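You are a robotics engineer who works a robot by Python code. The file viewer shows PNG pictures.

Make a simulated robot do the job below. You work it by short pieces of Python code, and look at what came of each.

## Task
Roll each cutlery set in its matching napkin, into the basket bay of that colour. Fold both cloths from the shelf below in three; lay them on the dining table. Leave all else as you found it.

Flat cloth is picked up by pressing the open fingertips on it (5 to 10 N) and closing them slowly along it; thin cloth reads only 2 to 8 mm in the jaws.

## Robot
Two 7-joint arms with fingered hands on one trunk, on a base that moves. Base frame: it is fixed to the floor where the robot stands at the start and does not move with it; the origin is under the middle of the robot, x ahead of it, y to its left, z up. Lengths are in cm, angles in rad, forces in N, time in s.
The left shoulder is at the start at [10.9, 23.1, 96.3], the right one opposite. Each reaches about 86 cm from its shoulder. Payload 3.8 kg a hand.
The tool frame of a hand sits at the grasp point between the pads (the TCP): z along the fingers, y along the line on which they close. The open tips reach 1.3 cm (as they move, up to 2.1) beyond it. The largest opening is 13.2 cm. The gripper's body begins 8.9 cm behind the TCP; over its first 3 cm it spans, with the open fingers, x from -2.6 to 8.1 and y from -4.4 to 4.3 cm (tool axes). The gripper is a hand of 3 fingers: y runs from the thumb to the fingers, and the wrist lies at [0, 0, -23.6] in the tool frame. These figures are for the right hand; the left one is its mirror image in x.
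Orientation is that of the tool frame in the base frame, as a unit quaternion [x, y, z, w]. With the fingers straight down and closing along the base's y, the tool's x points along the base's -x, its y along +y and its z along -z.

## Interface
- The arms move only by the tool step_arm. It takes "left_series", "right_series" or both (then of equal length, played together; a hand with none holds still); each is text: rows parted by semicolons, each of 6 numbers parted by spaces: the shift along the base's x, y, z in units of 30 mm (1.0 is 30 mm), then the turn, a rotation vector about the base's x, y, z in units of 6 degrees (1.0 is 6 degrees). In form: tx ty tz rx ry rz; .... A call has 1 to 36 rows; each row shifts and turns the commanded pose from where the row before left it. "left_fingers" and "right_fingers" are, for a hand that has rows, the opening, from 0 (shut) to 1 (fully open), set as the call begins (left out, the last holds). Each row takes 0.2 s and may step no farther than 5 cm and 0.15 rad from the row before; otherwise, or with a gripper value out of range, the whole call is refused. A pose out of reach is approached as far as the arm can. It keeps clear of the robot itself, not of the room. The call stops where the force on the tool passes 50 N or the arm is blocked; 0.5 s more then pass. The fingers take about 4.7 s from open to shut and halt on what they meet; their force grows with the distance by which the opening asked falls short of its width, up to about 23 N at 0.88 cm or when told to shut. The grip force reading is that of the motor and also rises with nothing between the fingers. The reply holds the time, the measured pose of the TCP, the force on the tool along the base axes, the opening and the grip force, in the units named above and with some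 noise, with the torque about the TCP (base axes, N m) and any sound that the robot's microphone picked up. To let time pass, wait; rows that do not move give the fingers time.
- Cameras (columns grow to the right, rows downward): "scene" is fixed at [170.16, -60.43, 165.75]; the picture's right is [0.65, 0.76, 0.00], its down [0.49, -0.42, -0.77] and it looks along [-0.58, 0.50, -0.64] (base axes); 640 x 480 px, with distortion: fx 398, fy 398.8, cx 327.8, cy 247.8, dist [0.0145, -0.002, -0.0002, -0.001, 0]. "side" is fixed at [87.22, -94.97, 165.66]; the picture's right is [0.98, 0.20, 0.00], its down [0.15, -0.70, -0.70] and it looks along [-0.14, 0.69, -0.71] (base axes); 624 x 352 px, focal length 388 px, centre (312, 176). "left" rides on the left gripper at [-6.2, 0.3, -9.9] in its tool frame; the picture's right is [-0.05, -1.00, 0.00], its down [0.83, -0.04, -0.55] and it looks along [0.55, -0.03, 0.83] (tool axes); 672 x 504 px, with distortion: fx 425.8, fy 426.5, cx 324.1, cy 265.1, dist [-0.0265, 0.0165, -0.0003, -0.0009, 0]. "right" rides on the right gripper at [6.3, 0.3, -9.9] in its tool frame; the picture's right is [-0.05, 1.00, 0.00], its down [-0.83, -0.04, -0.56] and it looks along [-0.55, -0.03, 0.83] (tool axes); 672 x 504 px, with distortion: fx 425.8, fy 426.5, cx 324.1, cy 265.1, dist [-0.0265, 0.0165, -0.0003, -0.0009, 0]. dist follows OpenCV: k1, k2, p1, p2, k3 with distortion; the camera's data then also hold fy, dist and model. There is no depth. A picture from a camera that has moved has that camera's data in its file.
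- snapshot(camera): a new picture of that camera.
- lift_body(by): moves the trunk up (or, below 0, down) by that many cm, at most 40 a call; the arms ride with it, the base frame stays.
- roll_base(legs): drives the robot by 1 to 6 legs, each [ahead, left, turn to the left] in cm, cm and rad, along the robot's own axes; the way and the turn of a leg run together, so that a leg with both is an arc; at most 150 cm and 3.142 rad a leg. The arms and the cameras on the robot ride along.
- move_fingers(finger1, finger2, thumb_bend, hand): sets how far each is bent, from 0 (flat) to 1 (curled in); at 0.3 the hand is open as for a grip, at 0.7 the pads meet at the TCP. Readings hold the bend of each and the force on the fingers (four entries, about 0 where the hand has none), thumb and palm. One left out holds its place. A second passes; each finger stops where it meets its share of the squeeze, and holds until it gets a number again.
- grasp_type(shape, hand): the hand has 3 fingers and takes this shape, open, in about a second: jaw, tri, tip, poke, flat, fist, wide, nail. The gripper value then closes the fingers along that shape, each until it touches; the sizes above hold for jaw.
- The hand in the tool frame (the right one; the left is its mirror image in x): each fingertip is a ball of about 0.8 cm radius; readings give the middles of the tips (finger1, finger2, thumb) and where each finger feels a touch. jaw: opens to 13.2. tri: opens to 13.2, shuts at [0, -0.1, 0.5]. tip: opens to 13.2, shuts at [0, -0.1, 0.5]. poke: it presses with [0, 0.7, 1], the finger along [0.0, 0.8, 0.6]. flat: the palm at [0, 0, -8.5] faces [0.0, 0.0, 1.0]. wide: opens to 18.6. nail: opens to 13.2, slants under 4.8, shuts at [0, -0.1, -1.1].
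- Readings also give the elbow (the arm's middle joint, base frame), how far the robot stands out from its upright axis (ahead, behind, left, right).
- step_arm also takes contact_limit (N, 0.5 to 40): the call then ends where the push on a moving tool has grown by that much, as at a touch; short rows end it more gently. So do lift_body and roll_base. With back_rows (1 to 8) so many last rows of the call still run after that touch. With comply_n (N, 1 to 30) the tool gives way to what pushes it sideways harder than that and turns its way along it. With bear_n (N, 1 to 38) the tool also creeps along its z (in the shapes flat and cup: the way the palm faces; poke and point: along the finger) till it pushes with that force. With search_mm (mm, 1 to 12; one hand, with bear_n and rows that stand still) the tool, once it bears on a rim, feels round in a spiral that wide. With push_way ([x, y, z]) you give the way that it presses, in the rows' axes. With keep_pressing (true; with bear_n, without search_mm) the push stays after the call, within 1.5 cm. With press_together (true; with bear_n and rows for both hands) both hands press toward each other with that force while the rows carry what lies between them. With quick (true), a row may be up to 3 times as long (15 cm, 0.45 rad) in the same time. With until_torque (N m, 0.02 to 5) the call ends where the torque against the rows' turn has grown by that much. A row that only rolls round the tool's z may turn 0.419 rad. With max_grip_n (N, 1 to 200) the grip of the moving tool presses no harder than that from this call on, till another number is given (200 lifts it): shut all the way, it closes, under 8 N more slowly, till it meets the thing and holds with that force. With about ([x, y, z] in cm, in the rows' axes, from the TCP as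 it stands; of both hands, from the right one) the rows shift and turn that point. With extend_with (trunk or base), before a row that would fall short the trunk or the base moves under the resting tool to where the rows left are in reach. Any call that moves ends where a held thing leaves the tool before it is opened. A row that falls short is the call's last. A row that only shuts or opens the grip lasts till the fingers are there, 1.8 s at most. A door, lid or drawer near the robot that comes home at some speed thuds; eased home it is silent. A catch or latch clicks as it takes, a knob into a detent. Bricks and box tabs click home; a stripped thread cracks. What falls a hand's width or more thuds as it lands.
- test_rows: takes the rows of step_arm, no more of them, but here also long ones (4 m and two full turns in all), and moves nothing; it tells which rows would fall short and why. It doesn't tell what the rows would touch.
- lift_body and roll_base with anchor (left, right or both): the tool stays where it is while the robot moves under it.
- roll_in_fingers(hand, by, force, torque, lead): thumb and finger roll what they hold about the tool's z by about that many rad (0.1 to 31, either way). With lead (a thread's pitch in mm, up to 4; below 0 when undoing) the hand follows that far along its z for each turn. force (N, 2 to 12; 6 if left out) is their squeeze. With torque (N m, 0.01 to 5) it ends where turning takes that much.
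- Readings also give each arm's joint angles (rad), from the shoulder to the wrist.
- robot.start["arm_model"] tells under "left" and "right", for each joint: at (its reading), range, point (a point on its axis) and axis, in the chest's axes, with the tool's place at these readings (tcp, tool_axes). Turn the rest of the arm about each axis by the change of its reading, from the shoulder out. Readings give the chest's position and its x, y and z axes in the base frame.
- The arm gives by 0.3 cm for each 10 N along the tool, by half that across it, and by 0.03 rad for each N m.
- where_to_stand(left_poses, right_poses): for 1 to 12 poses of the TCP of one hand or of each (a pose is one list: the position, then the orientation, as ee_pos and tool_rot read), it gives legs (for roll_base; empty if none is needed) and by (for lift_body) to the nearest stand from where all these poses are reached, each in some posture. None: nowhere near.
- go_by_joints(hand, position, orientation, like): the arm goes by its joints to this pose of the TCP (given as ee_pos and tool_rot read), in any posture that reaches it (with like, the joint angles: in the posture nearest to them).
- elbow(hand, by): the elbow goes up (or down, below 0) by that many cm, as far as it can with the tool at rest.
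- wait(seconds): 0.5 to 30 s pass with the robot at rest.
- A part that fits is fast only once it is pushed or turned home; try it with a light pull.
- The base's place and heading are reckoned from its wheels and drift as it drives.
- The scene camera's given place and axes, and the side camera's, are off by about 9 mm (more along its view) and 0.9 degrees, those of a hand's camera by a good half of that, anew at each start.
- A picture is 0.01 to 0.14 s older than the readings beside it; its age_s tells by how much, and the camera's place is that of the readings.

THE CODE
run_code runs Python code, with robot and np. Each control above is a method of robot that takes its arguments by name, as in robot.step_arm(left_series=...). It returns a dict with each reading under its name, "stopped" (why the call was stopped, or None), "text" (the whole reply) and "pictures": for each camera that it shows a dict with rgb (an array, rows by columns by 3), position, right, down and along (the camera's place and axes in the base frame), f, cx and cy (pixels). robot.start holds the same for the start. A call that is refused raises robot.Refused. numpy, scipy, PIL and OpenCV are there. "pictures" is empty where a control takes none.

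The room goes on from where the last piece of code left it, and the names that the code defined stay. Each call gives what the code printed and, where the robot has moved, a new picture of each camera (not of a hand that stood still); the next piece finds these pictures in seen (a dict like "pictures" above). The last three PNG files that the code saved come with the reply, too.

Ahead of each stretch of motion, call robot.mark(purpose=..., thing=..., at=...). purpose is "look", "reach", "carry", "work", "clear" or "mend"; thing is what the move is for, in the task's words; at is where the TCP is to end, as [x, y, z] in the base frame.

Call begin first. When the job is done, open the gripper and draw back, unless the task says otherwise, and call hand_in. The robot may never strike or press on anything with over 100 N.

Request:
begin()

```text
The code runs in /workdir/runs/start0.
t: 0.0
left_ee_pos: [47.75, 1.8, 98.63]
left_tool_rot: [-0.003, 1.0, 0.003, 0.001]
left_contact_force: [0.0, 0.0, 0.0]
left_torque: [0.0, 0.0, 0.0]
left_finger_gap: 13.18
left_gripper_force: 0.0
left_shape: jaw
left_bend: [0.3, 0.3, 0.3]
left_finger forces: [0.0, 0.1, 0.1, 0.0, 0.0, 0.1]
left_fingertips: [[-1.17, 7.44, 0.53], [1.24, 7.46, 0.48], [-0.08, -7.53, 0.4]]
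left_joint angles: [2.745, 0.838, -1.429, 1.477, -1.005, 1.792, -0.278]
left_elbow: [37.29, 28.5, 114.37]
right_ee_pos: [40.89, -37.43, 91.72]
right_tool_rot: [0.001, 1.0, 0.0, 0.0]
right_contact_force: [0.0, 0.0, 0.0]
right_torque: [0.0, 0.0, 0.0]
right_finger_gap: 13.18
right_gripper_force: 0.1
right_shape: jaw
right_bend: [0.3, 0.3, 0.3]
right_finger forces: [0.0, 0.0, 0.1, 0.0, 0.1, 0.0]
right_fingertips: [[1.18, 7.33, 0.53], [-1.21, 7.34, 0.49], [-0.06, -7.52, 0.42]]
right_joint angles: [0.951, 2.239, -0.045, 1.93, -0.911, 1.614, 2.091]
right_elbow: [14.0, -50.1, 112.19]
trunk travel left (down, up): [-24.3, 23.8]
robot x, y, heading: [-0.05, -0.05, 0.001]
stands out: [56.0, 30.0, 35.0, 58.0]
chest position: [6.51, -0.0, 94.92]
chest axes: [[0.8122, 0.0, -0.5834], [0.0, 1.0, 0.0], [0.5834, 0.0, 0.8122]]
at 0 s; pictures: scene, right, left, side
```

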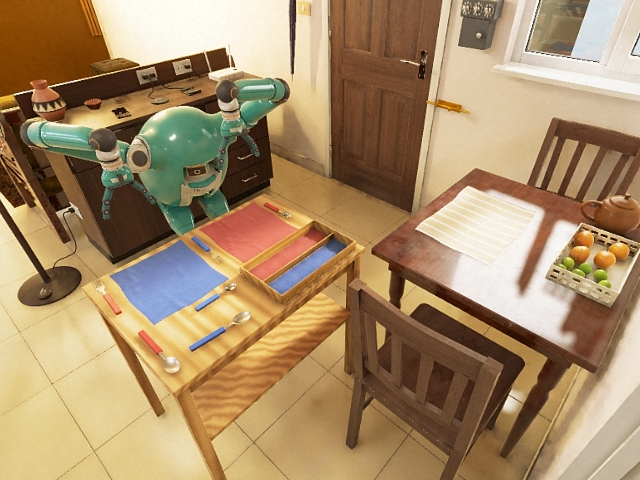

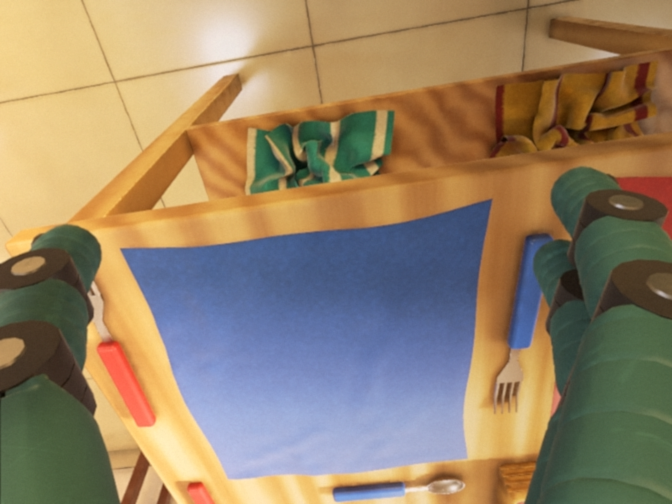

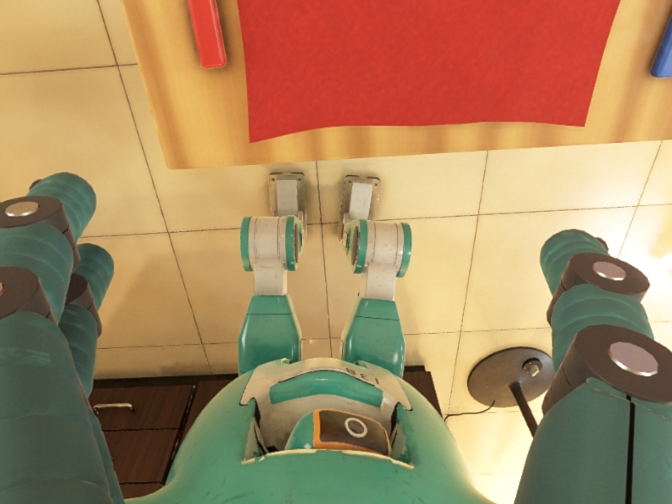

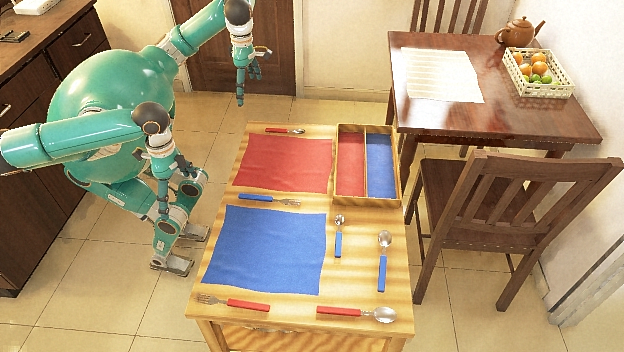

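```python
import numpy as np, cv2, json, os
from PIL import Image
S=robot.start
print(S.keys())
for k,v in S.items():
    if k not in('pictures','text'): print(k,v)
for n,p in S['pictures'].items():
    print(n,{k:(v if k!='rgb' else v.shape) for k,v in p.items()})
print(os.getcwd(), os.listdir('.'))
print([m for m in dir(robot) if not m.startswith('_')])
def up(p,name,box=None,s=2):
    im=p['rgb'] if isinstance(p,dict) else p
    if box: im=im[box[1]:box[3],box[0]:box[2]]
    im=cv2.resize(np.ascontiguousarray(im),None,fx=s,fy=s,interpolation=cv2.INTER_CUBIC)
    Image.fromarray(im).save(name)
up(S['pictures']['scene'],'a.png',(60,170,400,430),4)
up(S['pictures']['side'],'b.png',(170,100,440,352),4)
```

```text
dict_keys(['stopped', 'text', 't', 'left_ee_pos', 'left_tool_rot', 'left_contact_force', 'left_torque', 'left_finger_gap', 'left_gripper_force', 'left_shape', 'left_bend', 'left_finger forces', 'left_fingertips', 'left_joint angles', 'left_elbow', 'right_ee_pos', 'right_tool_rot', 'right_contact_force', 'right_torque', 'right_finger_gap', 'right_gripper_force', 'right_shape', 'right_bend', 'right_finger forces', 'right_fingertips', 'right_joint angles', 'right_elbow', 'trunk travel left (down, up)', 'robot x, y, heading', 'stands out', 'chest position', 'chest axes', 'pictures', 'arm_model'])
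stopped None
t 0.0
left_ee_pos [47.75, 1.8, 98.63]
left_tool_rot [-0.003, 1.0, 0.003, 0.001]
left_contact_force [0.0, 0.0, 0.0]
left_torque [0.0, 0.0, 0.0]
left_finger_gap 13.18
left_gripper_force 0.0
left_shape jaw
left_bend [0.3, 0.3, 0.3]
left_finger forces [0.0, 0.1, 0.1, 0.0, 0.0, 0.1]
left_fingertips [[-1.17, 7.44, 0.53], [1.24, 7.46, 0.48], [-0.08, -7.53, 0.4]]
left_joint angles [2.745, 0.838, -1.429, 1.477, -1.005, 1.792, -0.278]
left_elbow [37.29, 28.5, 114.37]
right_ee_pos [40.89, -37.43, 91.72]
right_tool_rot [0.001, 1.0, 0.0, 0.0]
right_contact_force [0.0, 0.0, 0.0]
right_torque [0.0, 0.0, 0.0]
right_finger_gap 13.18
right_gripper_force 0.1
right_shape jaw
right_bend [0.3, 0.3, 0.3]
right_finger forces [0.0, 0.0, 0.1, 0.0, 0.1, 0.0]
right_fingertips [[1.18, 7.33, 0.53], [-1.21, 7.34, 0.49], [-0.06, -7.52, 0.42]]
right_joint angles [0.951, 2.239, -0.045, 1.93, -0.911, 1.614, 2.091]
right_elbow [14.0, -50.1, 112.19]
trunk travel left (down, up) [-24.3, 23.8]
robot x, y, heading [-0.05, -0.05, 0.001]
stands out [56.0, 30.0, 35.0, 58.0]
chest position [6.51, -0.0, 94.92]
chest axes [[0.8122, 0.0, -0.5834], [0.0, 1.0, 0.0], [0.5834, 0.0, 0.8122]]
arm_model {'left': {'at': [2.74575, 0.83811, -1.42977, 1.4769, -1.00566, 1.79245, -0.27838], 'range': [[-1.15192, 2.96706], [-0.40143, 2.56563], [-2.56563, 2.56563], [0.03491, 2.51327], [-2.86234, 2.86234], [-2.00713, 2.00713], [-3.00197, 3.00197]], 'point': [[2.0, 17.39, 0.0], [2.79, 23.13, 3.75], [5.99, 25.6, 12.53], [13.65, 28.51, 33.77], [15.53, 20.6, 39.53], [17.49, 1.61, 46.25], [20.71, 1.65, 41.79]], 'axis': [[0.0, -0.9553, -0.2955], [-0.9227, -0.1139, 0.3683], [-0.331, -0.2555, -0.9084], [0.9413, -0.0221, -0.3368], [-0.0967, 0.9384, -0.3319], [0.7772, 0.2795, 0.5638], [-0.5853, -0.0078, 0.8108]], 'slides': [False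, False, False, False, False, False, False], 'tcp': [31.32, 1.79, 27.09], 'tool_axes': [[-0.8108, -0.0049, -0.5853], [-0.0085, 1.0, 0.0035], [0.5853, 0.0078, -0.8108]]}, 'right': {'at': [0.95068, 2.24013, -0.04468, 1.93068, -0.91019, 1.61495, 2.09108], 'range': [[-1.15192, 2.96706], [-0.40143, 2.56563], [-2.56563, 2.56563], [0.03491, 2.51327], [-2.86234, 2.86234], [-2.00713, 2.00713], [-3.00197, 3.00197]], 'point': [[2.0, -17.39, 0.0], [3.66, -24.04, 0.82], [0.82, -32.06, 5.42], [-3.99, -50.12, 18.41], [2.3, -47.47, 25.68], [16.03, -37.44, 36.65], [19.24, -37.44, 32.18]], 'axis': [[0.0, -0.9553, 0.2955], [-0.5812, -0.2405, -0.7774], [-0.2938, -0.8289, 0.476], [-0.7322, 0.5153, 0.4454], [0.6785, 0.4956, 0.5421], [-0.403, 0.8682, -0.2894], [0.5836, 0.0002, -0.8121]], 'slides': [False, False, False, False, False, False, False], 'tcp': [29.82, -37.43, 17.45], 'tool_axes': [[-0.8121, 0.0012, -0.5836], [0.0008, 1.0, 0.0008], [0.5836, 0.0002, -0.8121]]}}
scene {'position': array([170.16, -60.43, 165.75]), 'right': array([0.6502, 0.7598, 0.    ]), 'down': array([ 0.4862, -0.4161, -0.7684]), 'along': array([-0.5838,  0.4996, -0.6399]), 'f': 398.0, 'cx': 327.8, 'cy': 247.8, 'fy': 398.8, 'dist': array([ 0.0145, -0.002 , -0.0002, -0.001 ,  0.    ]), 'model': 'radial', 'age_s': 0.108, 'rgb': (480, 640, 3)}
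right {'position': array([ 34.68, -37.06, 101.67]), 'right': array([5.280e-02, 9.986e-01, 6.000e-04]), 'down': array([ 0.83  , -0.0441,  0.556 ]), 'along': array([ 0.5552, -0.0288, -0.8312]), 'f': 425.8, 'cx': 324.1, 'cy': 265.1, 'fy': 426.5, 'dist': array([-0.0265,  0.0165, -0.0003, -0.0009,  0.    ]), 'model': 'radial', 'age_s': 0.124, 'rgb': (504, 672, 3)}
left {'position': array([ 53.94,   2.21, 108.52]), 'right': array([ 0.0572, -0.9984, -0.0083]), 'down': array([-0.8322, -0.0522,  0.5521]), 'along': array([-0.5515, -0.0248, -0.8337]), 'f': 425.8, 'cx': 324.1, 'cy': 265.1, 'fy': 426.5, 'dist': array([-0.0265,  0.0165, -0.0003, -0.0009,  0.    ]), 'model': 'radial', 'age_s': 0.138, 'rgb': (504, 672, 3)}
side {'position': array([ 87.22, -94.97, 165.66]), 'right': array([0.9789, 0.2042, 0.    ]), 'down': array([ 0.1455, -0.6973, -0.7019]), 'along': array([-0.1433,  0.6871, -0.7123]), 'f': 388.4, 'cx': 312.0, 'cy': 176.0, 'age_s': 0.124, 'rgb': (352, 624, 3)}
/workdir/runs/start0 ['now.json', '.link', '.new', '.mark', '.shown', 'printed.txt', 'pics']
['Refused', 'start']
at 0 s; pictures: a.png, b.png
```

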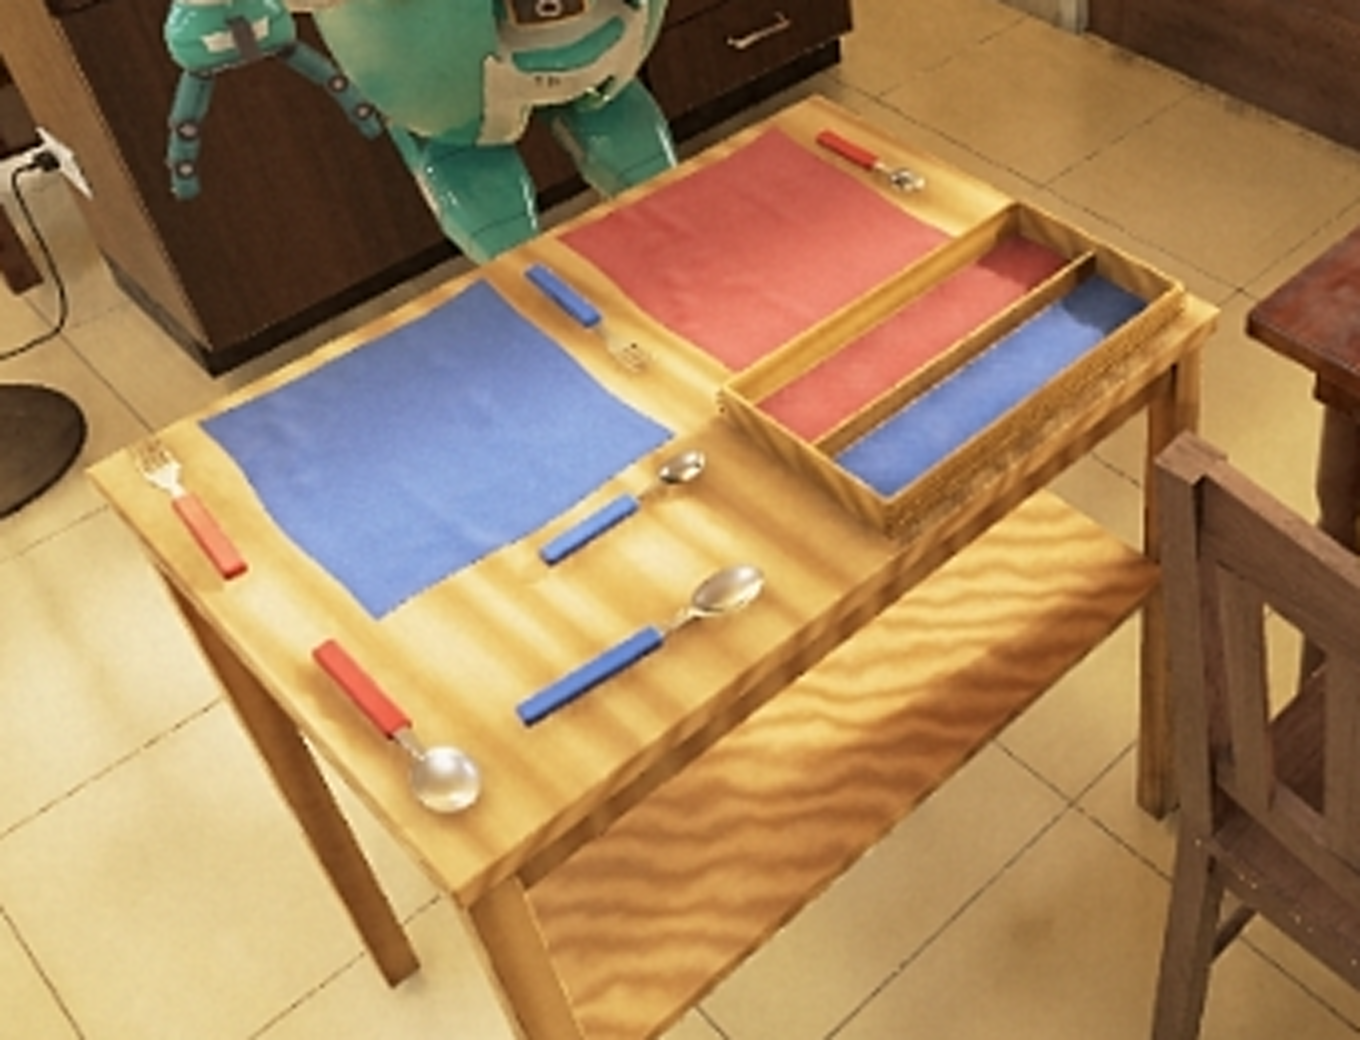

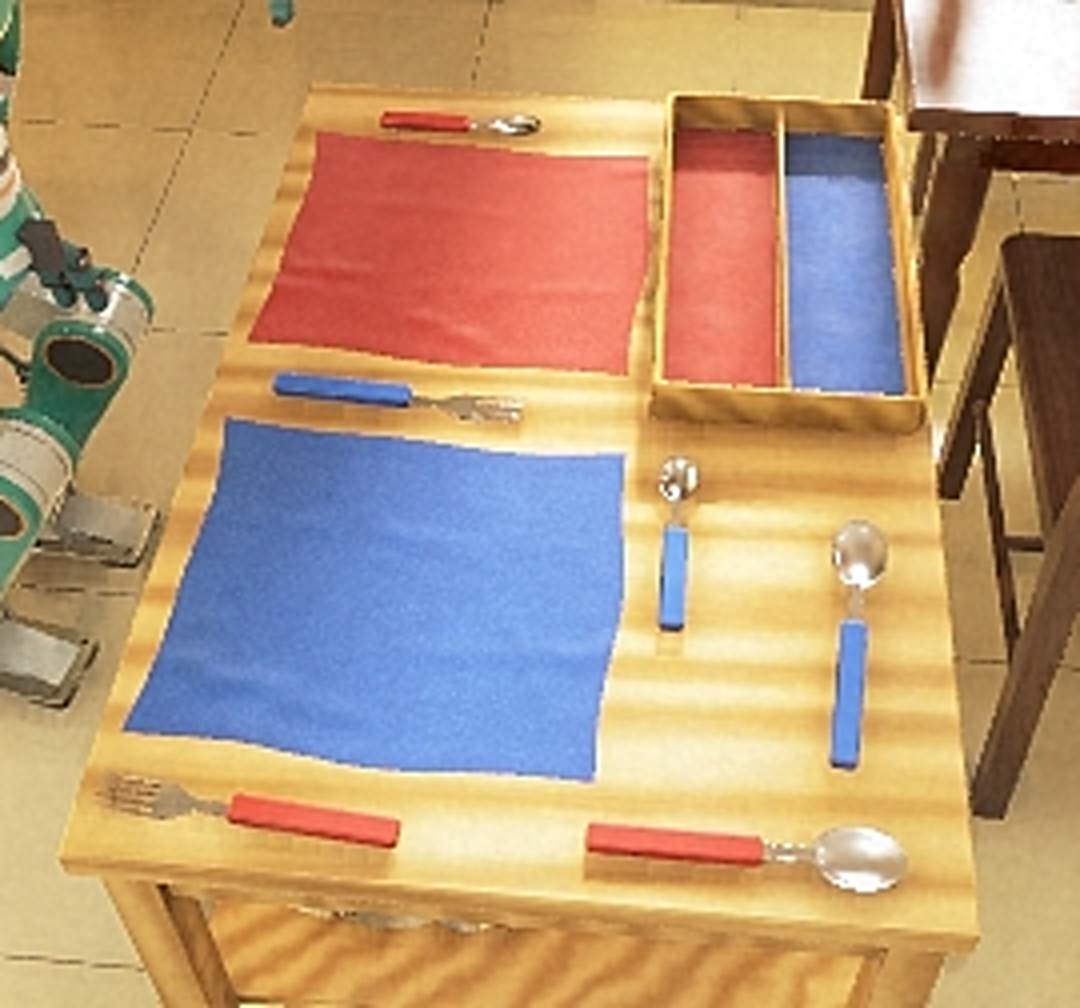

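```python
def ray(p,u,v):
    fy=p.get('fy',p['f'])
    K=np.array([[p['f'],0,p['cx']],[0,fy,p['cy']],[0,0,1.]])
    d=np.array(p.get('dist',np.zeros(5)),float)
    x,y=cv2.undistortPoints(np.array([[[u,v]]],float),K,d)[0,0]
    r=x*np.array(p['right'])+y*np.array(p['down'])+np.array(p['along'])
    return np.array(p['position'],float),r/np.linalg.norm(r)
def onz(p,u,v,z):
    o,r=ray(p,u,v); return o+r*(z-o[2])/r[2]
def proj(p,X):
    X=np.atleast_2d(np.array(X,float))-np.array(p['position'])
    c=np.stack([X@p['right'],X@p['down'],X@p['along']],1)
    x=c[:,0]/c[:,2];y=c[:,1]/c[:,2]
    k=np.array(p.get('dist',np.zeros(5)),float);r2=x*x+y*y
    g=1+k[0]*r2+k[1]*r2*r2+k[4]*r2**3
    xd=x*g+2*k[2]*x*y+k[3]*(r2+2*x*x); yd=y*g+k[2]*(r2+2*y*y)+2*k[3]*x*y
    return np.stack([p['f']*xd+p['cx'],p.get('fy',p['f'])*yd+p['cy']],1)
def tri(*obs):
    A=np.zeros((3,3));b=np.zeros(3);R=[]
    for p,u,v in obs:
        o,r=ray(p,u,v);M=np.eye(3)-np.outer(r,r);A+=M;b+=M@o;R.append((M,o))
    X=np.linalg.solve(A,b)
    return X.round(1),[round(float(np.linalg.norm(M@(X-o))),2) for M,o in R]
P0=S['pictures'];sc,sd,rc,lc=P0['scene'],P0['side'],P0['right'],P0['left']
def A(u,v):return (sc,60+(u+.5)/4-.5,170+(v+.5)/4-.5)
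def B(u,v):return (sd,170+(u+.5)/4-.5,100+(v+.5)/4-.5)
print('blue nr',tri(A(199,424),B(123,731),(rc,121,248)))
print('blue nl',tri(A(483,279),B(226,419),(rc,492,199)))
print('blue fl',tri(A(676,435),B(626,455),(rc,467,458)))
print('blue fr',tri(A(379,619),B(595,781),(rc,228,479)))
print('red nr',tri(A(556,237),B(249,341),(lc,585,126)))
print('red nl',tri(A(774,128),B(318,131),(lc,250,142)))
print('tab nl',tri(A(815,94),B(309,86),(lc,166,167)))
print('tab nr',tri(A(86,470),B(60,858)))
print('tab fr',tri(A(463,897),B(978,938)))
print('bask nr',tri(A(722,385),B(655,384)))
print('bask fr',tri(A(888,506),B(923,399)))
print('bask fl',tri(A(1184,285),B(892,102)))
print('bask nl',tri(A(1016,203),B(671,95)))
print('din nr',tri((sc,372,250),(sd,397,127)))
print('din nl',tri((sc,476,168),(sd,388,31)))
print('din fr',tri((sc,593,371),(sd,602,138)))
up(rc,'a.png',None,2);up(sc,'b.png',(340,100,640,480),3);up(sd,'c.png',(360,0,624,330),4)
```

```text
blue nr (array([ 49.9, -52.4,  75.1]), [1.36, 1.42, 0.35])
blue nl (array([ 47.2, -26.4,  75.3]), [1.36, 1.41, 0.31])
blue fl (array([ 77.3, -23.7,  75.6]), [1.1, 1.27, 0.39])
blue fr (array([ 80. , -49.6,  75.5]), [1.12, 1.23, 0.57])
red nr (array([ 45.8, -18.3,  75.1]), [1.2, 1.34, 0.23])
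red nl (array([42.9,  7.8, 75. ]), [1.33, 1.47, 0.22])
tab nl (array([39.9, 14.9, 74.6]), [1.11, 1.4, 0.58])
tab nr (array([ 48.5, -60.6,  73.7]), [1.22, 1.22])
tab fr (array([103.6, -53.6,  73.1]), [1.03, 1.03])
bask nr (array([ 78. , -18.9,  78.5]), [0.97, 0.97])
bask fr (array([ 97.7, -16.3,  78.3]), [1.06, 1.06])
bask fl (array([93.2, 18.7, 78.6]), [0.97, 0.97])
bask nl (array([73.7, 15.5, 78.5]), [1.16, 1.16])
din nr (array([95.4, 25.4, 72.5]), [1.29, 1.29])
din nl (array([ 86.1, 105.2,  73.5]), [0.79, 0.79])
din fr (array([169.4,  33.9,  73. ]), [1.17, 1.17])
at 0 s; pictures: a.png, b.png, c.png
```

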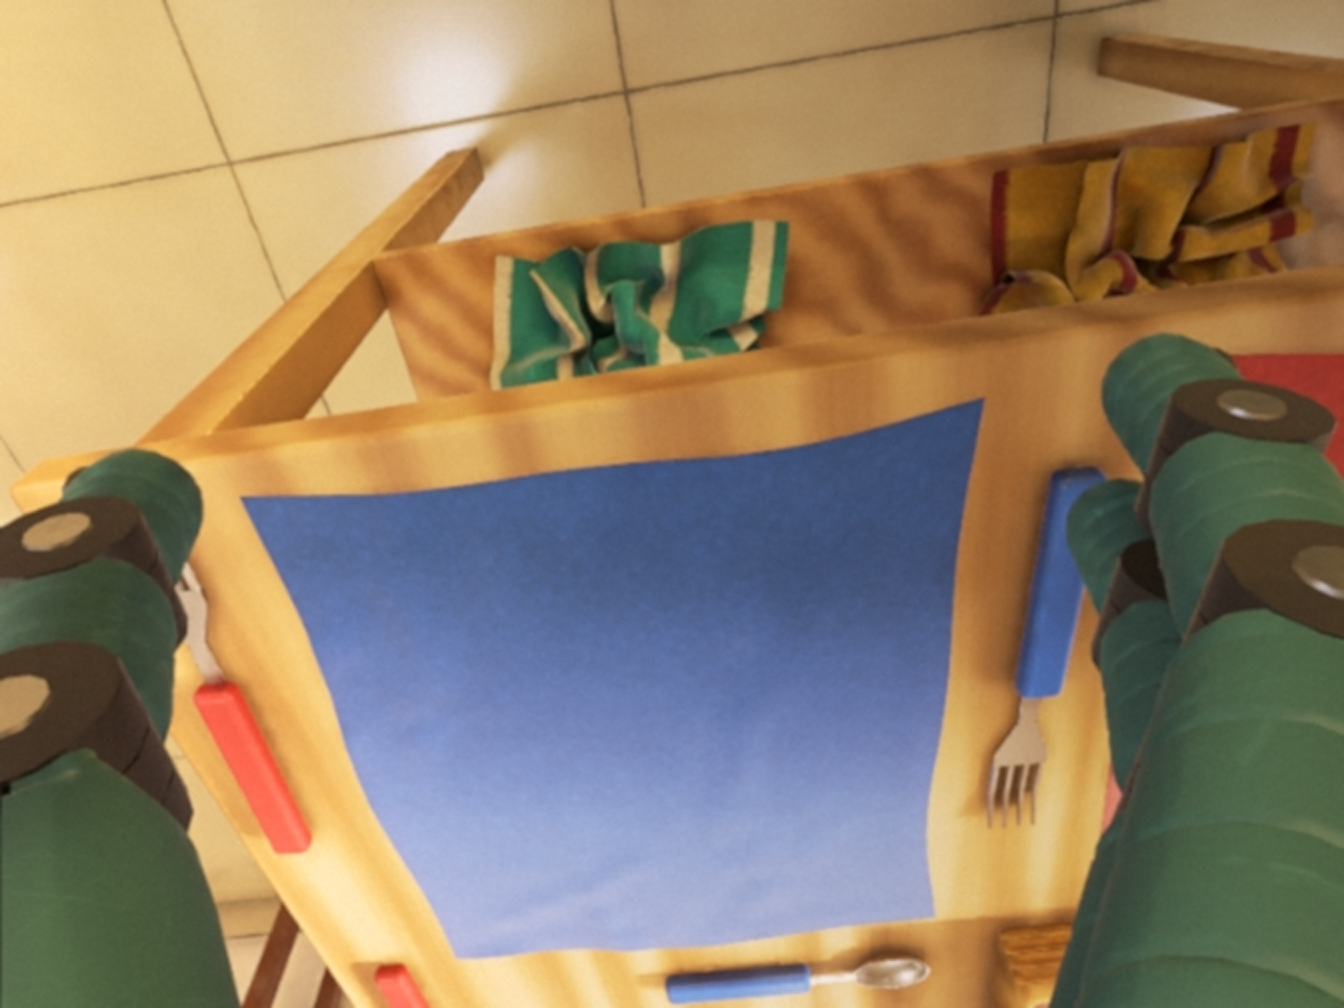

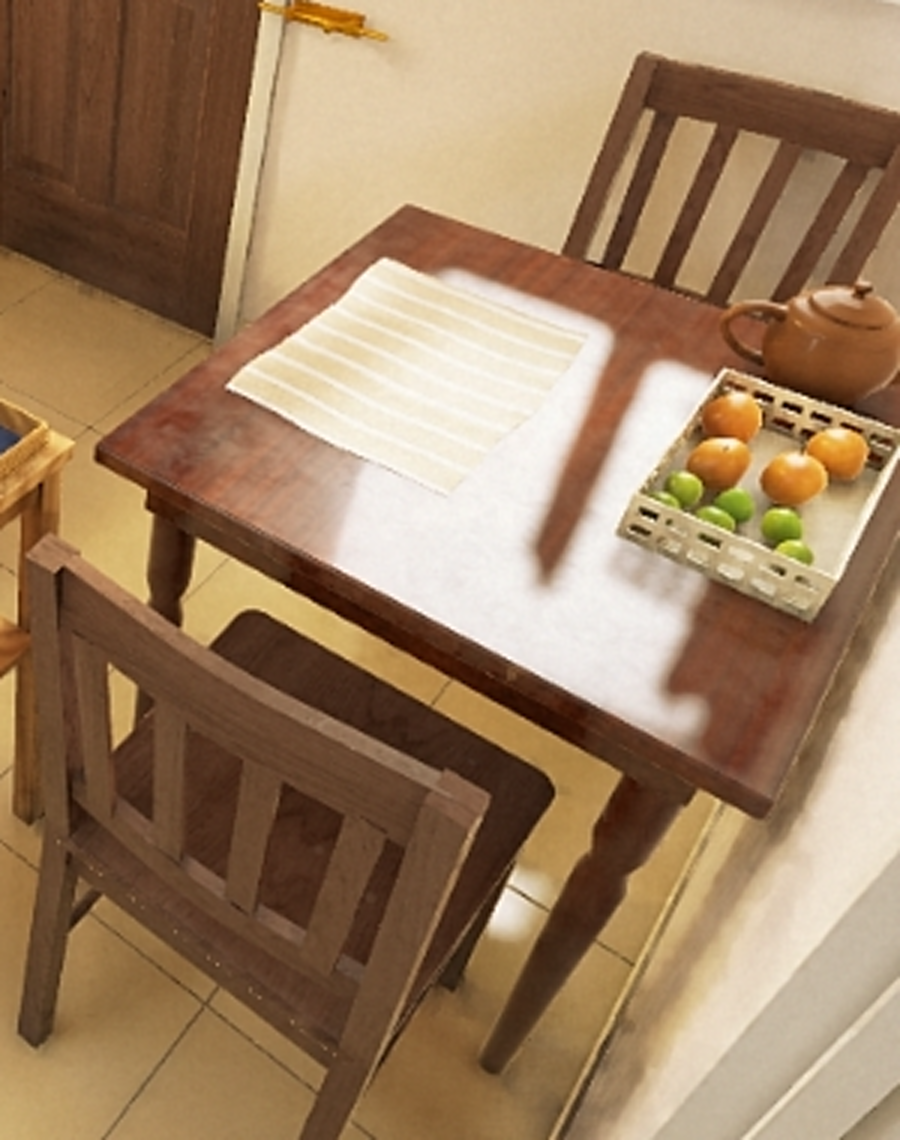

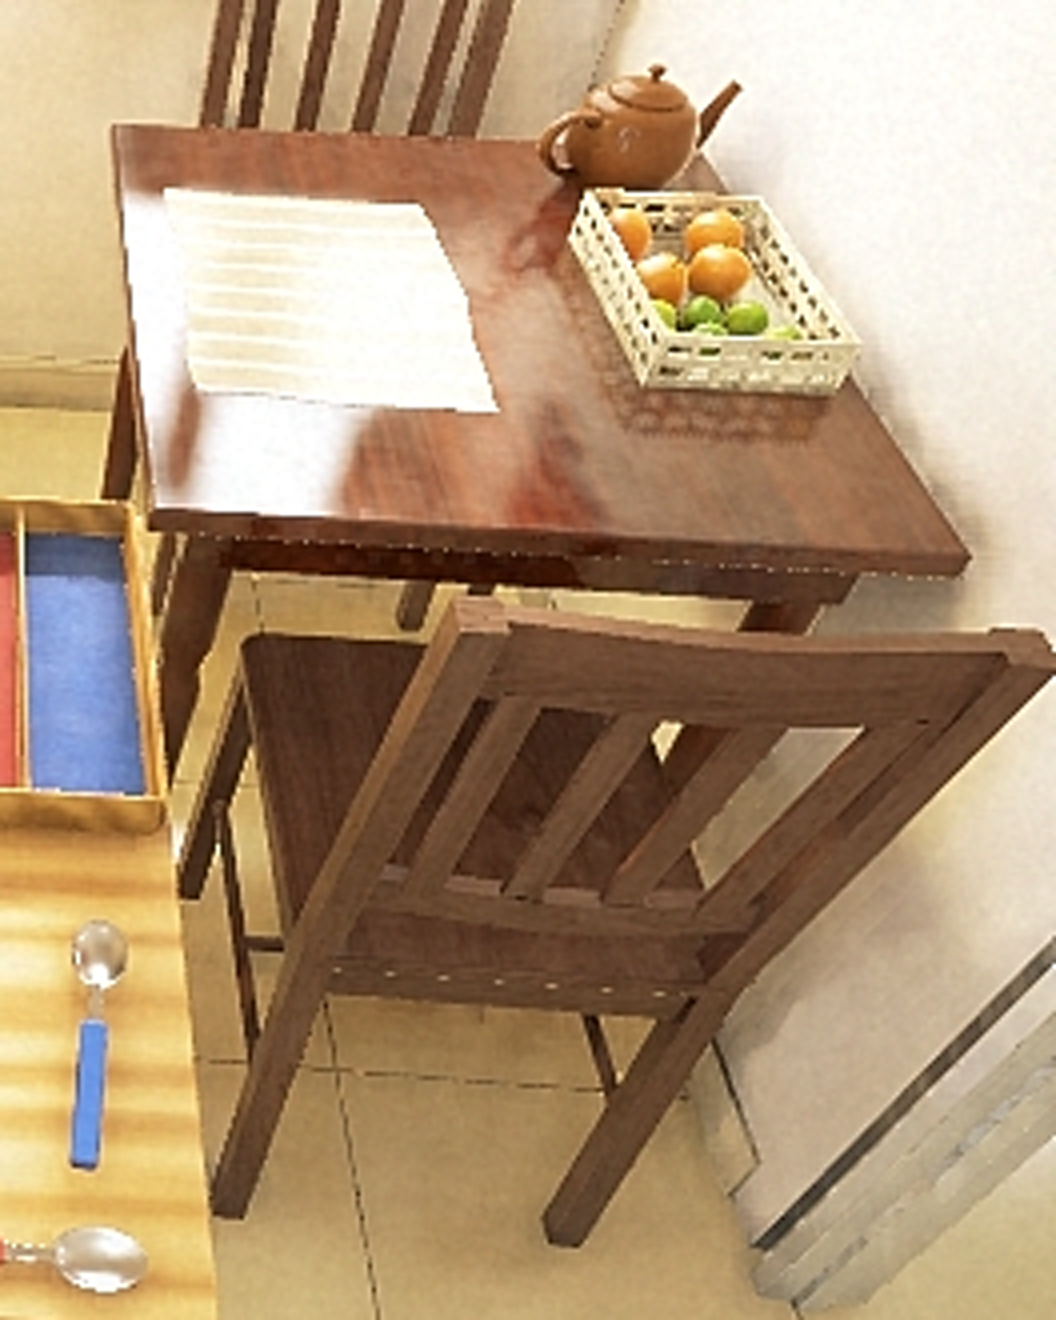

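```python
import time
t0=time.time()
def snap(cam,n=1):
    ims=[]
    for i in range(n):
        r=robot.snapshot(camera=cam); p=r['pictures'][cam]; ims.append(p['rgb'].astype(np.float32))
    p=dict(p); p['rgb']=np.clip(np.mean(ims,0),0,255).astype(np.uint8); return p
Q0={c:snap(c,4) for c in('scene','side','right','left')}
print(time.time()-t0)
up(Q0['scene'],'a.png',(70,180,240,400),6)
up(Q0['side'],'b.png',(180,180,420,340),6)
up(Q0['left'],'c.png',None,2)
```

```text
5.479754447937012
at 0 s; pictures: a.png, b.png, c.png
```

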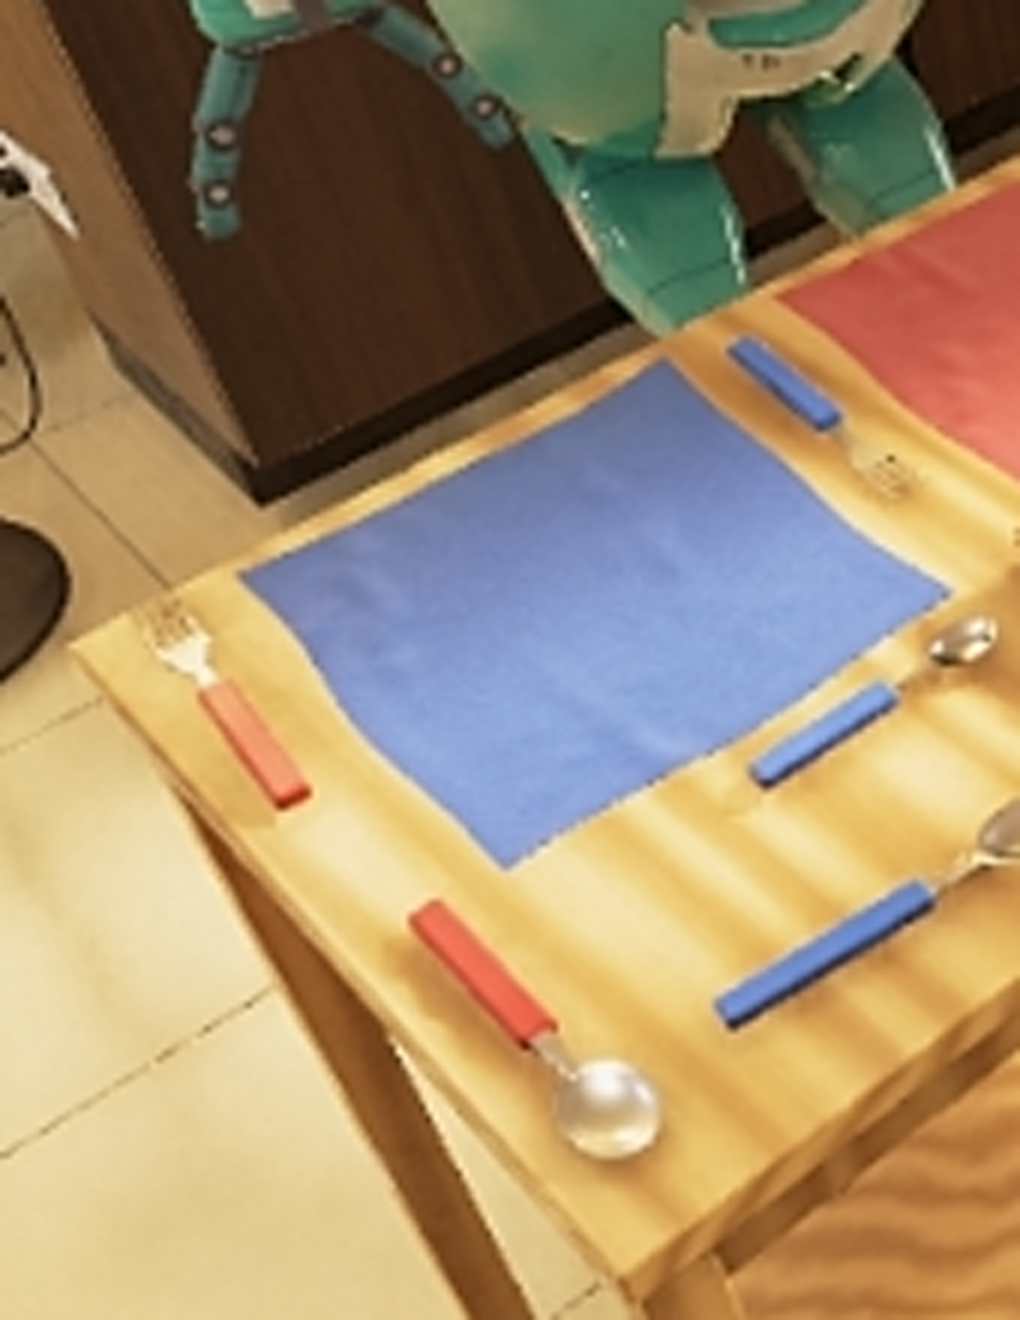

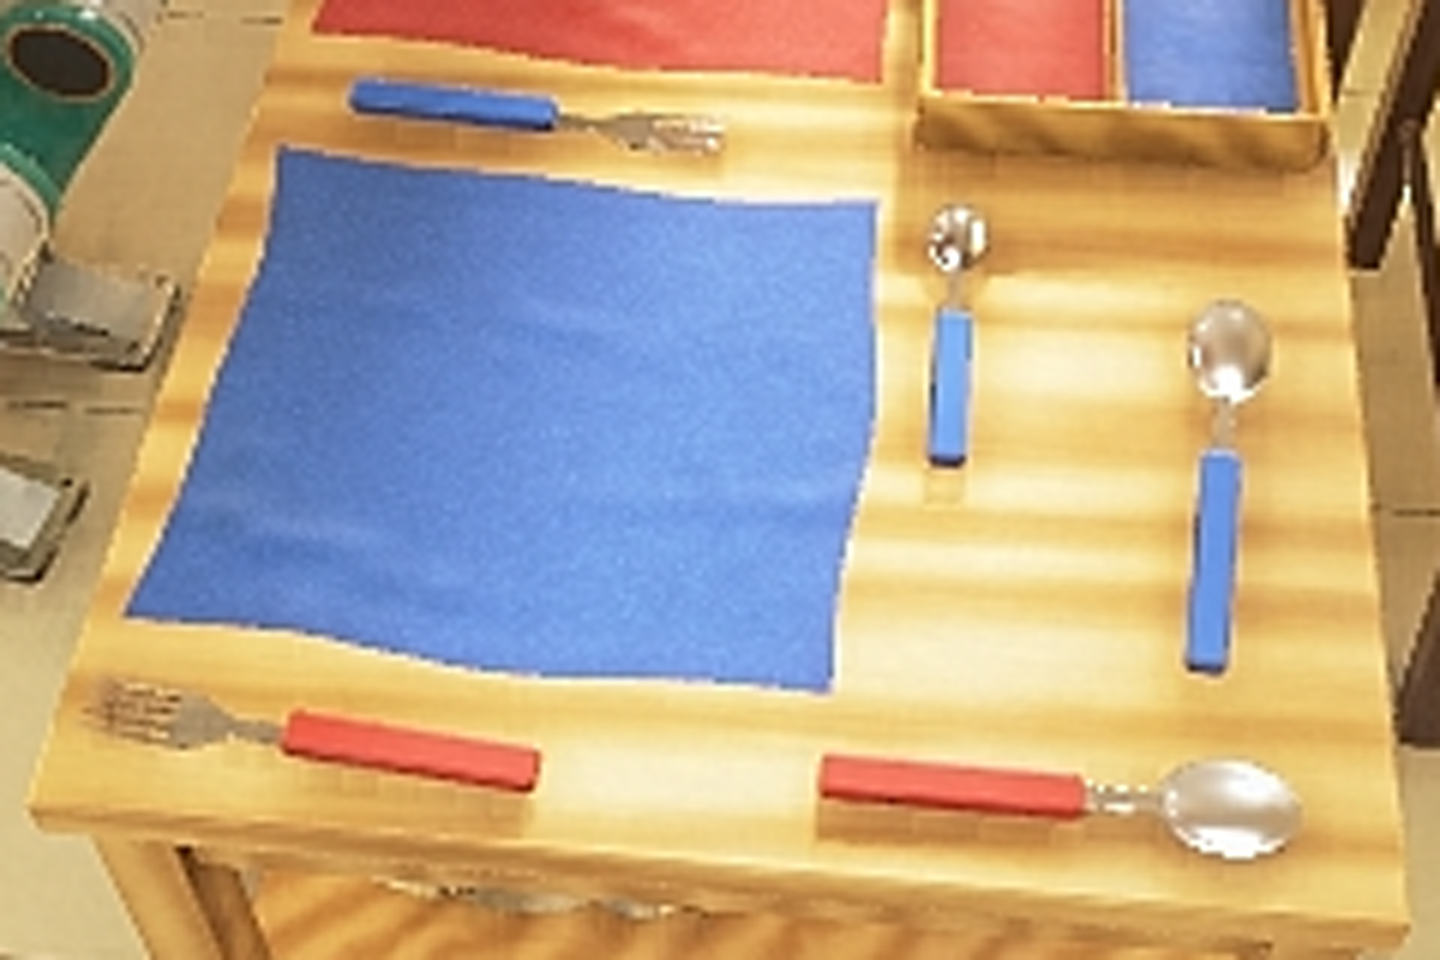

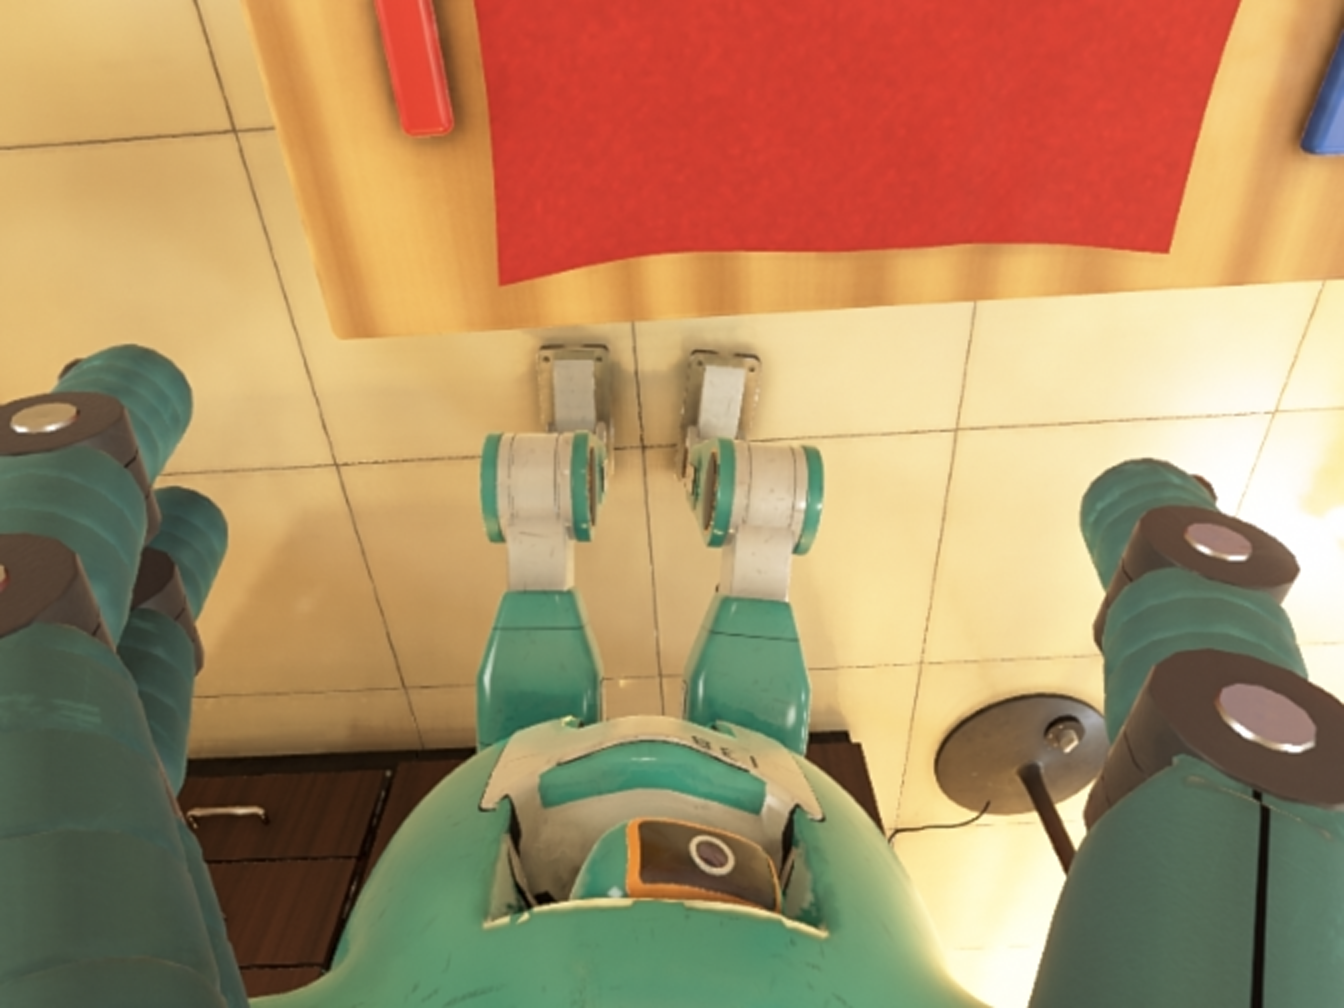

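```python
from scipy.spatial.transform import Rotation as Rot
from scipy.optimize import least_squares
def corr(p,d,local=False):
    q=dict(p);R=Rot.from_rotvec(d[3:]).as_matrix()
    M=np.stack([p['right'],p['down'],p['along']],1)
    U,_,Vt=np.linalg.svd(M);M=U@Vt
    M2=M@R
    q['position']=np.array(p['position'])+M@d[:3];q['right'],q['down'],q['along']=M2.T
    return q
def a4(u,v):return ('scene',60+(u+.5)/4-.5,170+(v+.5)/4-.5)
def b4(u,v):return ('side',170+(u+.5)/4-.5,100+(v+.5)/4-.5)
def a6(u,v):return ('scene',70+(u+.5)/6-.5,180+(v+.5)/6-.5)
def b6(u,v):return ('side',180+(u+.5)/6-.5,180+(v+.5)/6-.5)
def a3(u,v):return ('scene',340+(u+.5)/3-.5,100+(v+.5)/3-.5)
def c4(u,v):return ('side',360+(u+.5)/4-.5,(v+.5)/4-.5)
def r2(u,v):return ('right',(u+.5)/2-.5,(v+.5)/2-.5)
def l2(u,v):return ('left',(u+.5)/2-.5,(v+.5)/2-.5)
OBS={ # name:(plane,obs)
'bnr':('n',[a6(236,574),b6(124,616),r2(240,496)]),
'bnl':('n',[a6(667,356),b6(280,144),r2(985,397)]),
'bfl':('n',[a6(953,593),b6(879,201),r2(934,916)]),
'bfr':('n',[a6(506,871),b6(833,694),r2(456,959)]),
'rnr':('n',[a6(772,298),b6(311,31),l2(1170,253)]),
'rnl':('n',[a4(774,127),b4(318,130),l2(499,287)]),
'tnl':('t',[a4(815,93),b4(309,85),l2(334,339)]),
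'tnr':('t',[a6(66,646),b6(28,806),r2(8,478)]),
'tfr':('t',[a6(634,1280),b6(1410,925)]),
'k1':('k',[a4(722,385),b4(655,384)]),'k2':('k',[a4(888,506),b4(923,399)]),'k3':('k',[a4(1184,285),b4(892,102)]),'k4':('k',[a4(1016,203),b4(671,95)]),
'd1':('d',[a3(95,447),c4(149,511)]),'d2':('d',[a3(408,204),c4(111,125)]),'d3':('d',[a3(771,802),c4(971,555)]),
'm1':('m',[a3(226,387),c4(195,391)]),'m2':('m',[a3(384,257),c4(164,188)]),'m3':('m',[a3(588,335),c4(421,205)]),'m4':('m',[a3(449,494),c4(500,412)]),
'ch1':('f',[a3(36,1046),c4(243,1217)]),
'cab':('f',[a6(260,505)]),
'knob':(None,[a3(862,288),c4(657,71)]),
}
names=list(OBS);cams=['scene','side','right','left']
def init(n):
    ob=OBS[n][1]
    if len(ob)==1: return onz(Q0[ob[0][0]],ob[0][1],ob[0][2],0)
    return tri(*[(Q0[c],u,v) for c,u,v in ob])[0]
X0=np.array([init(n) for n in names])
def res(x,zt=None):
    D=x[:24].reshape(4,6);Z=dict(zip('tkd',x[24:27]));Z['n']=Z['t']+.2;Z['m']=Z['d']+.2;Z['f']=0;X=x[27:].reshape(-1,3)
    C={c:corr(Q0[c],D[i]) for i,c in enumerate(cams)};r=[]
    for i,c in enumerate(cams):
        s=1 if i<2 else .6
        r+=list(D[i,:3]/(np.array([.5,.5,.8])*s))+list(D[i,3:]/(np.radians(.6)*s))
    for n,P in zip(names,X):
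        pl,ob=OBS[n]
        if pl:r.append((P[2]-Z[pl])/.1)
        for c,u,v in ob:r+=list((proj(C[c],P)[0]-[u,v])/(.5 if c in('scene','side') else 1.))
    if zt:r.append((Z['t']-zt)/.1)
    return np.array(r)
sol=least_squares(res,np.r_[np.zeros(24),75,79,74,X0.ravel()],loss='soft_l1')
D=sol.x[:24].reshape(4,6);print(np.c_[D[:,:3],np.degrees(D[:,3:])].round(2),sol.x[24:27],sol.cost)
CAL={c:D[i].copy() for i,c in enumerate(cams)}
PT=dict(zip(names,sol.x[27:].reshape(-1,3)))
C0={c:corr(Q0[c],CAL[c]) for c in cams}
for n in names: print(n,PT[n].round(1),[(proj(C0[c],PT[n])[0]-[u,v]).round(1).tolist() for c,u,v in OBS[n][1]])
```

```text
[[-0.09  0.02  0.42  0.31  0.02  0.77]
 [ 0.08  0.21 -0.24 -0.4   0.31 -0.04]
 [ 0.2   0.03 -0.04  0.25  0.16 -0.43]
 [ 0.1   0.08 -0.2  -0.05  0.11  0.15]] [75.30072746 79.28159414 74.25874873] 19.012020741654624
bnr [ 49.8 -52.3  75.6] [[0.1, 0.3], [0.0, 0.1], [0.1, -0.3]]
bnl [ 47.2 -26.1  75.5] [[-0.1, 0.1], [0.2, 0.2], [0.2, -0.1]]
bfl [ 77.2 -23.6  75.5] [[0.4, 0.0], [-0.2, 0.2], [-0.1, 0.0]]
bfr [ 80.  -49.7  75.6] [[0.0, 0.5], [-0.1, -0.1], [0.1, -0.4]]
rnr [ 46.  -18.4  75.5] [[0.3, -0.1], [0.1, 0.2], [0.1, 0.2]]
rnl [43.2  7.6 75.5] [[-0.2, -0.4], [-0.5, 0.2], [-0.2, -0.5]]
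tnl [40.5 14.5 75.3] [[-0.1, 0.2], [0.7, -0.5], [0.2, 0.3]]
tnr [ 49.  -60.8  75.2] [[0.3, 0.0], [-0.9, -0.2], [-0.2, 0.8]]
tfr [103.9 -54.3  75.2] [[-0.6, -0.2], [0.4, -0.3]]
k1 [ 78.6 -19.5  79.3] [[0.0, 0.4], [-0.1, -0.2]]
k2 [ 98.2 -17.2  79.3] [[0.1, -0.3], [0.0, 0.4]]
k3 [93.9 17.6 79.3] [[0.0, -0.2], [0.1, 0.2]]
k4 [74.5 14.5 79.3] [[-0.1, -0.5], [0.2, 0.2]]
d1 [96.1 23.3 74.2] [[-0.3, -0.7], [0.7, 0.0]]
d2 [ 87.3 102.8  74.2] [[-0.5, -0.1], [0.7, -0.4]]
d3 [169.5  32.1  74.3] [[0.1, -0.1], [-0.1, 0.2]]
m1 [99.5 43.8 74.5] [[-0.1, 0.1], [0.0, -0.2]]
m2 [94.4 86.  74.5] [[0.1, -0.1], [-0.0, 0.2]]
m3 [124.3  88.3  74.5] [[0.3, 0.5], [-0.8, 0.0]]
m4 [129.5  46.3  74.5] [[0.1, 0.9], [-0.5, -0.2]]
ch1 [119.8  -6.1  -0. ] [[-0.1, -0.1], [0.2, -0.1]]
cab [-60.5 -40.1  -0. ] [[0.0, -0.0]]
knob [147.7  98.1  88.7] [[-0.0, 0.1], [-0.0, -0.1]]
at 0 s; pictures: none, as the robot has not moved
```

```python
e=PT['tnl']-PT['tnr'];TH=np.arctan2(-e[0],e[1]);print(np.degrees(TH))
RT=Rot.from_euler('z',TH).as_matrix()
def W(u,v,z): return RT@np.array([u,v,z],float)   # table axes -> base
def T(X): return RT.T@np.array(X,float)
for n in names: print(n,T(PT[n]).round(1))
def ortho(p,z,ur,vr,s=14,grid=5,name=None):
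    # picture: up = +u (away), left = +v
    us=np.arange(ur[1],ur[0],-1/s);vs=np.arange(vr[1],vr[0],-1/s)
    V,U=np.meshgrid(vs,us);X=np.stack([U.ravel(),V.ravel(),np.full(U.size,z)],1)@RT.T
    m=proj(p,X).astype(np.float32).reshape(*U.shape,2)
    back=((X-p['position'])@p['along']).reshape(U.shape)
    dd=(X-p['position']);cs=(back/np.linalg.norm(dd,axis=1).reshape(U.shape))
    m[cs<.55]=-10
    im=cv2.remap(p['rgb'],m[...,0],m[...,1],cv2.INTER_CUBIC)
    if grid:
        o=im.copy()
        for u in np.arange(np.ceil(ur[0]/grid)*grid,ur[1],grid):
            y=int(round((ur[1]-u)*s));cv2.line(o,(0,y),(im.shape[1],y),(255,255,255),1)
        for v in np.arange(np.ceil(vr[0]/grid)*grid,vr[1],grid):
            x=int(round((vr[1]-v)*s));cv2.line(o,(x,0),(x,im.shape[0]),(255,255,255),1)
        im=cv2.addWeighted(im,.65,o,.35,0)
        for u in np.arange(np.ceil(ur[0]/grid)*grid,ur[1],grid):
            y=int(round((ur[1]-u)*s));cv2.putText(im,'%g'%u,(2,y-2),0,.45,(0,0,0),3);cv2.putText(im,'%g'%u,(2,y-2),0,.45,(255,255,255),1)
        for v in np.arange(np.ceil(vr[0]/grid)*grid,vr[1],grid):
            x=int(round((vr[1]-v)*s));cv2.putText(im,'%g'%v,(x+2,12),0,.45,(0,0,0),3);cv2.putText(im,'%g'%v,(x+2,12),0,.45,(255,255,255),1)
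    if name:Image.fromarray(im).save(name)
    return im
ZT=75.3
ortho(C0['side'],ZT+1,(38,100),(-70,14),16,name='a.png');ortho(C0['scene'],ZT+1,(38,100),(-70,14),16,name='b.png');ortho(C0['right'],ZT+1,(38,100),(-70,14),16,name='c.png')
```

```text
6.469919585475994
bnr [ 43.6 -57.6  75.6]
bnl [ 43.9 -31.3  75.5]
bfl [ 74.1 -32.2  75.5]
bfr [ 73.9 -58.4  75.6]
rnr [ 43.6 -23.5  75.5]
rnl [43.7  2.7 75.5]
tnl [41.9  9.9 75.3]
tnr [ 41.9 -65.9  75.2]
tfr [ 97.1 -65.7  75.2]
k1 [ 75.9 -28.3  79.3]
k2 [ 95.6 -28.1  79.3]
k3 [95.3  6.9 79.3]
k4 [75.7  6.1 79.3]
d1 [98.2 12.3 74.2]
d2 [98.3 92.3 74.2]
d3 [172.   12.8  74.3]
m1 [103.8  32.3  74.5]
m2 [103.5  74.8  74.5]
m3 [133.5  73.7  74.5]
m4 [133.9  31.5  74.5]
ch1 [118.4 -19.6  -0. ]
cab [-64.6 -33.1  -0. ]
knob [157.8  80.8  88.7]
at 0 s; pictures: a.png, b.png, c.png
```

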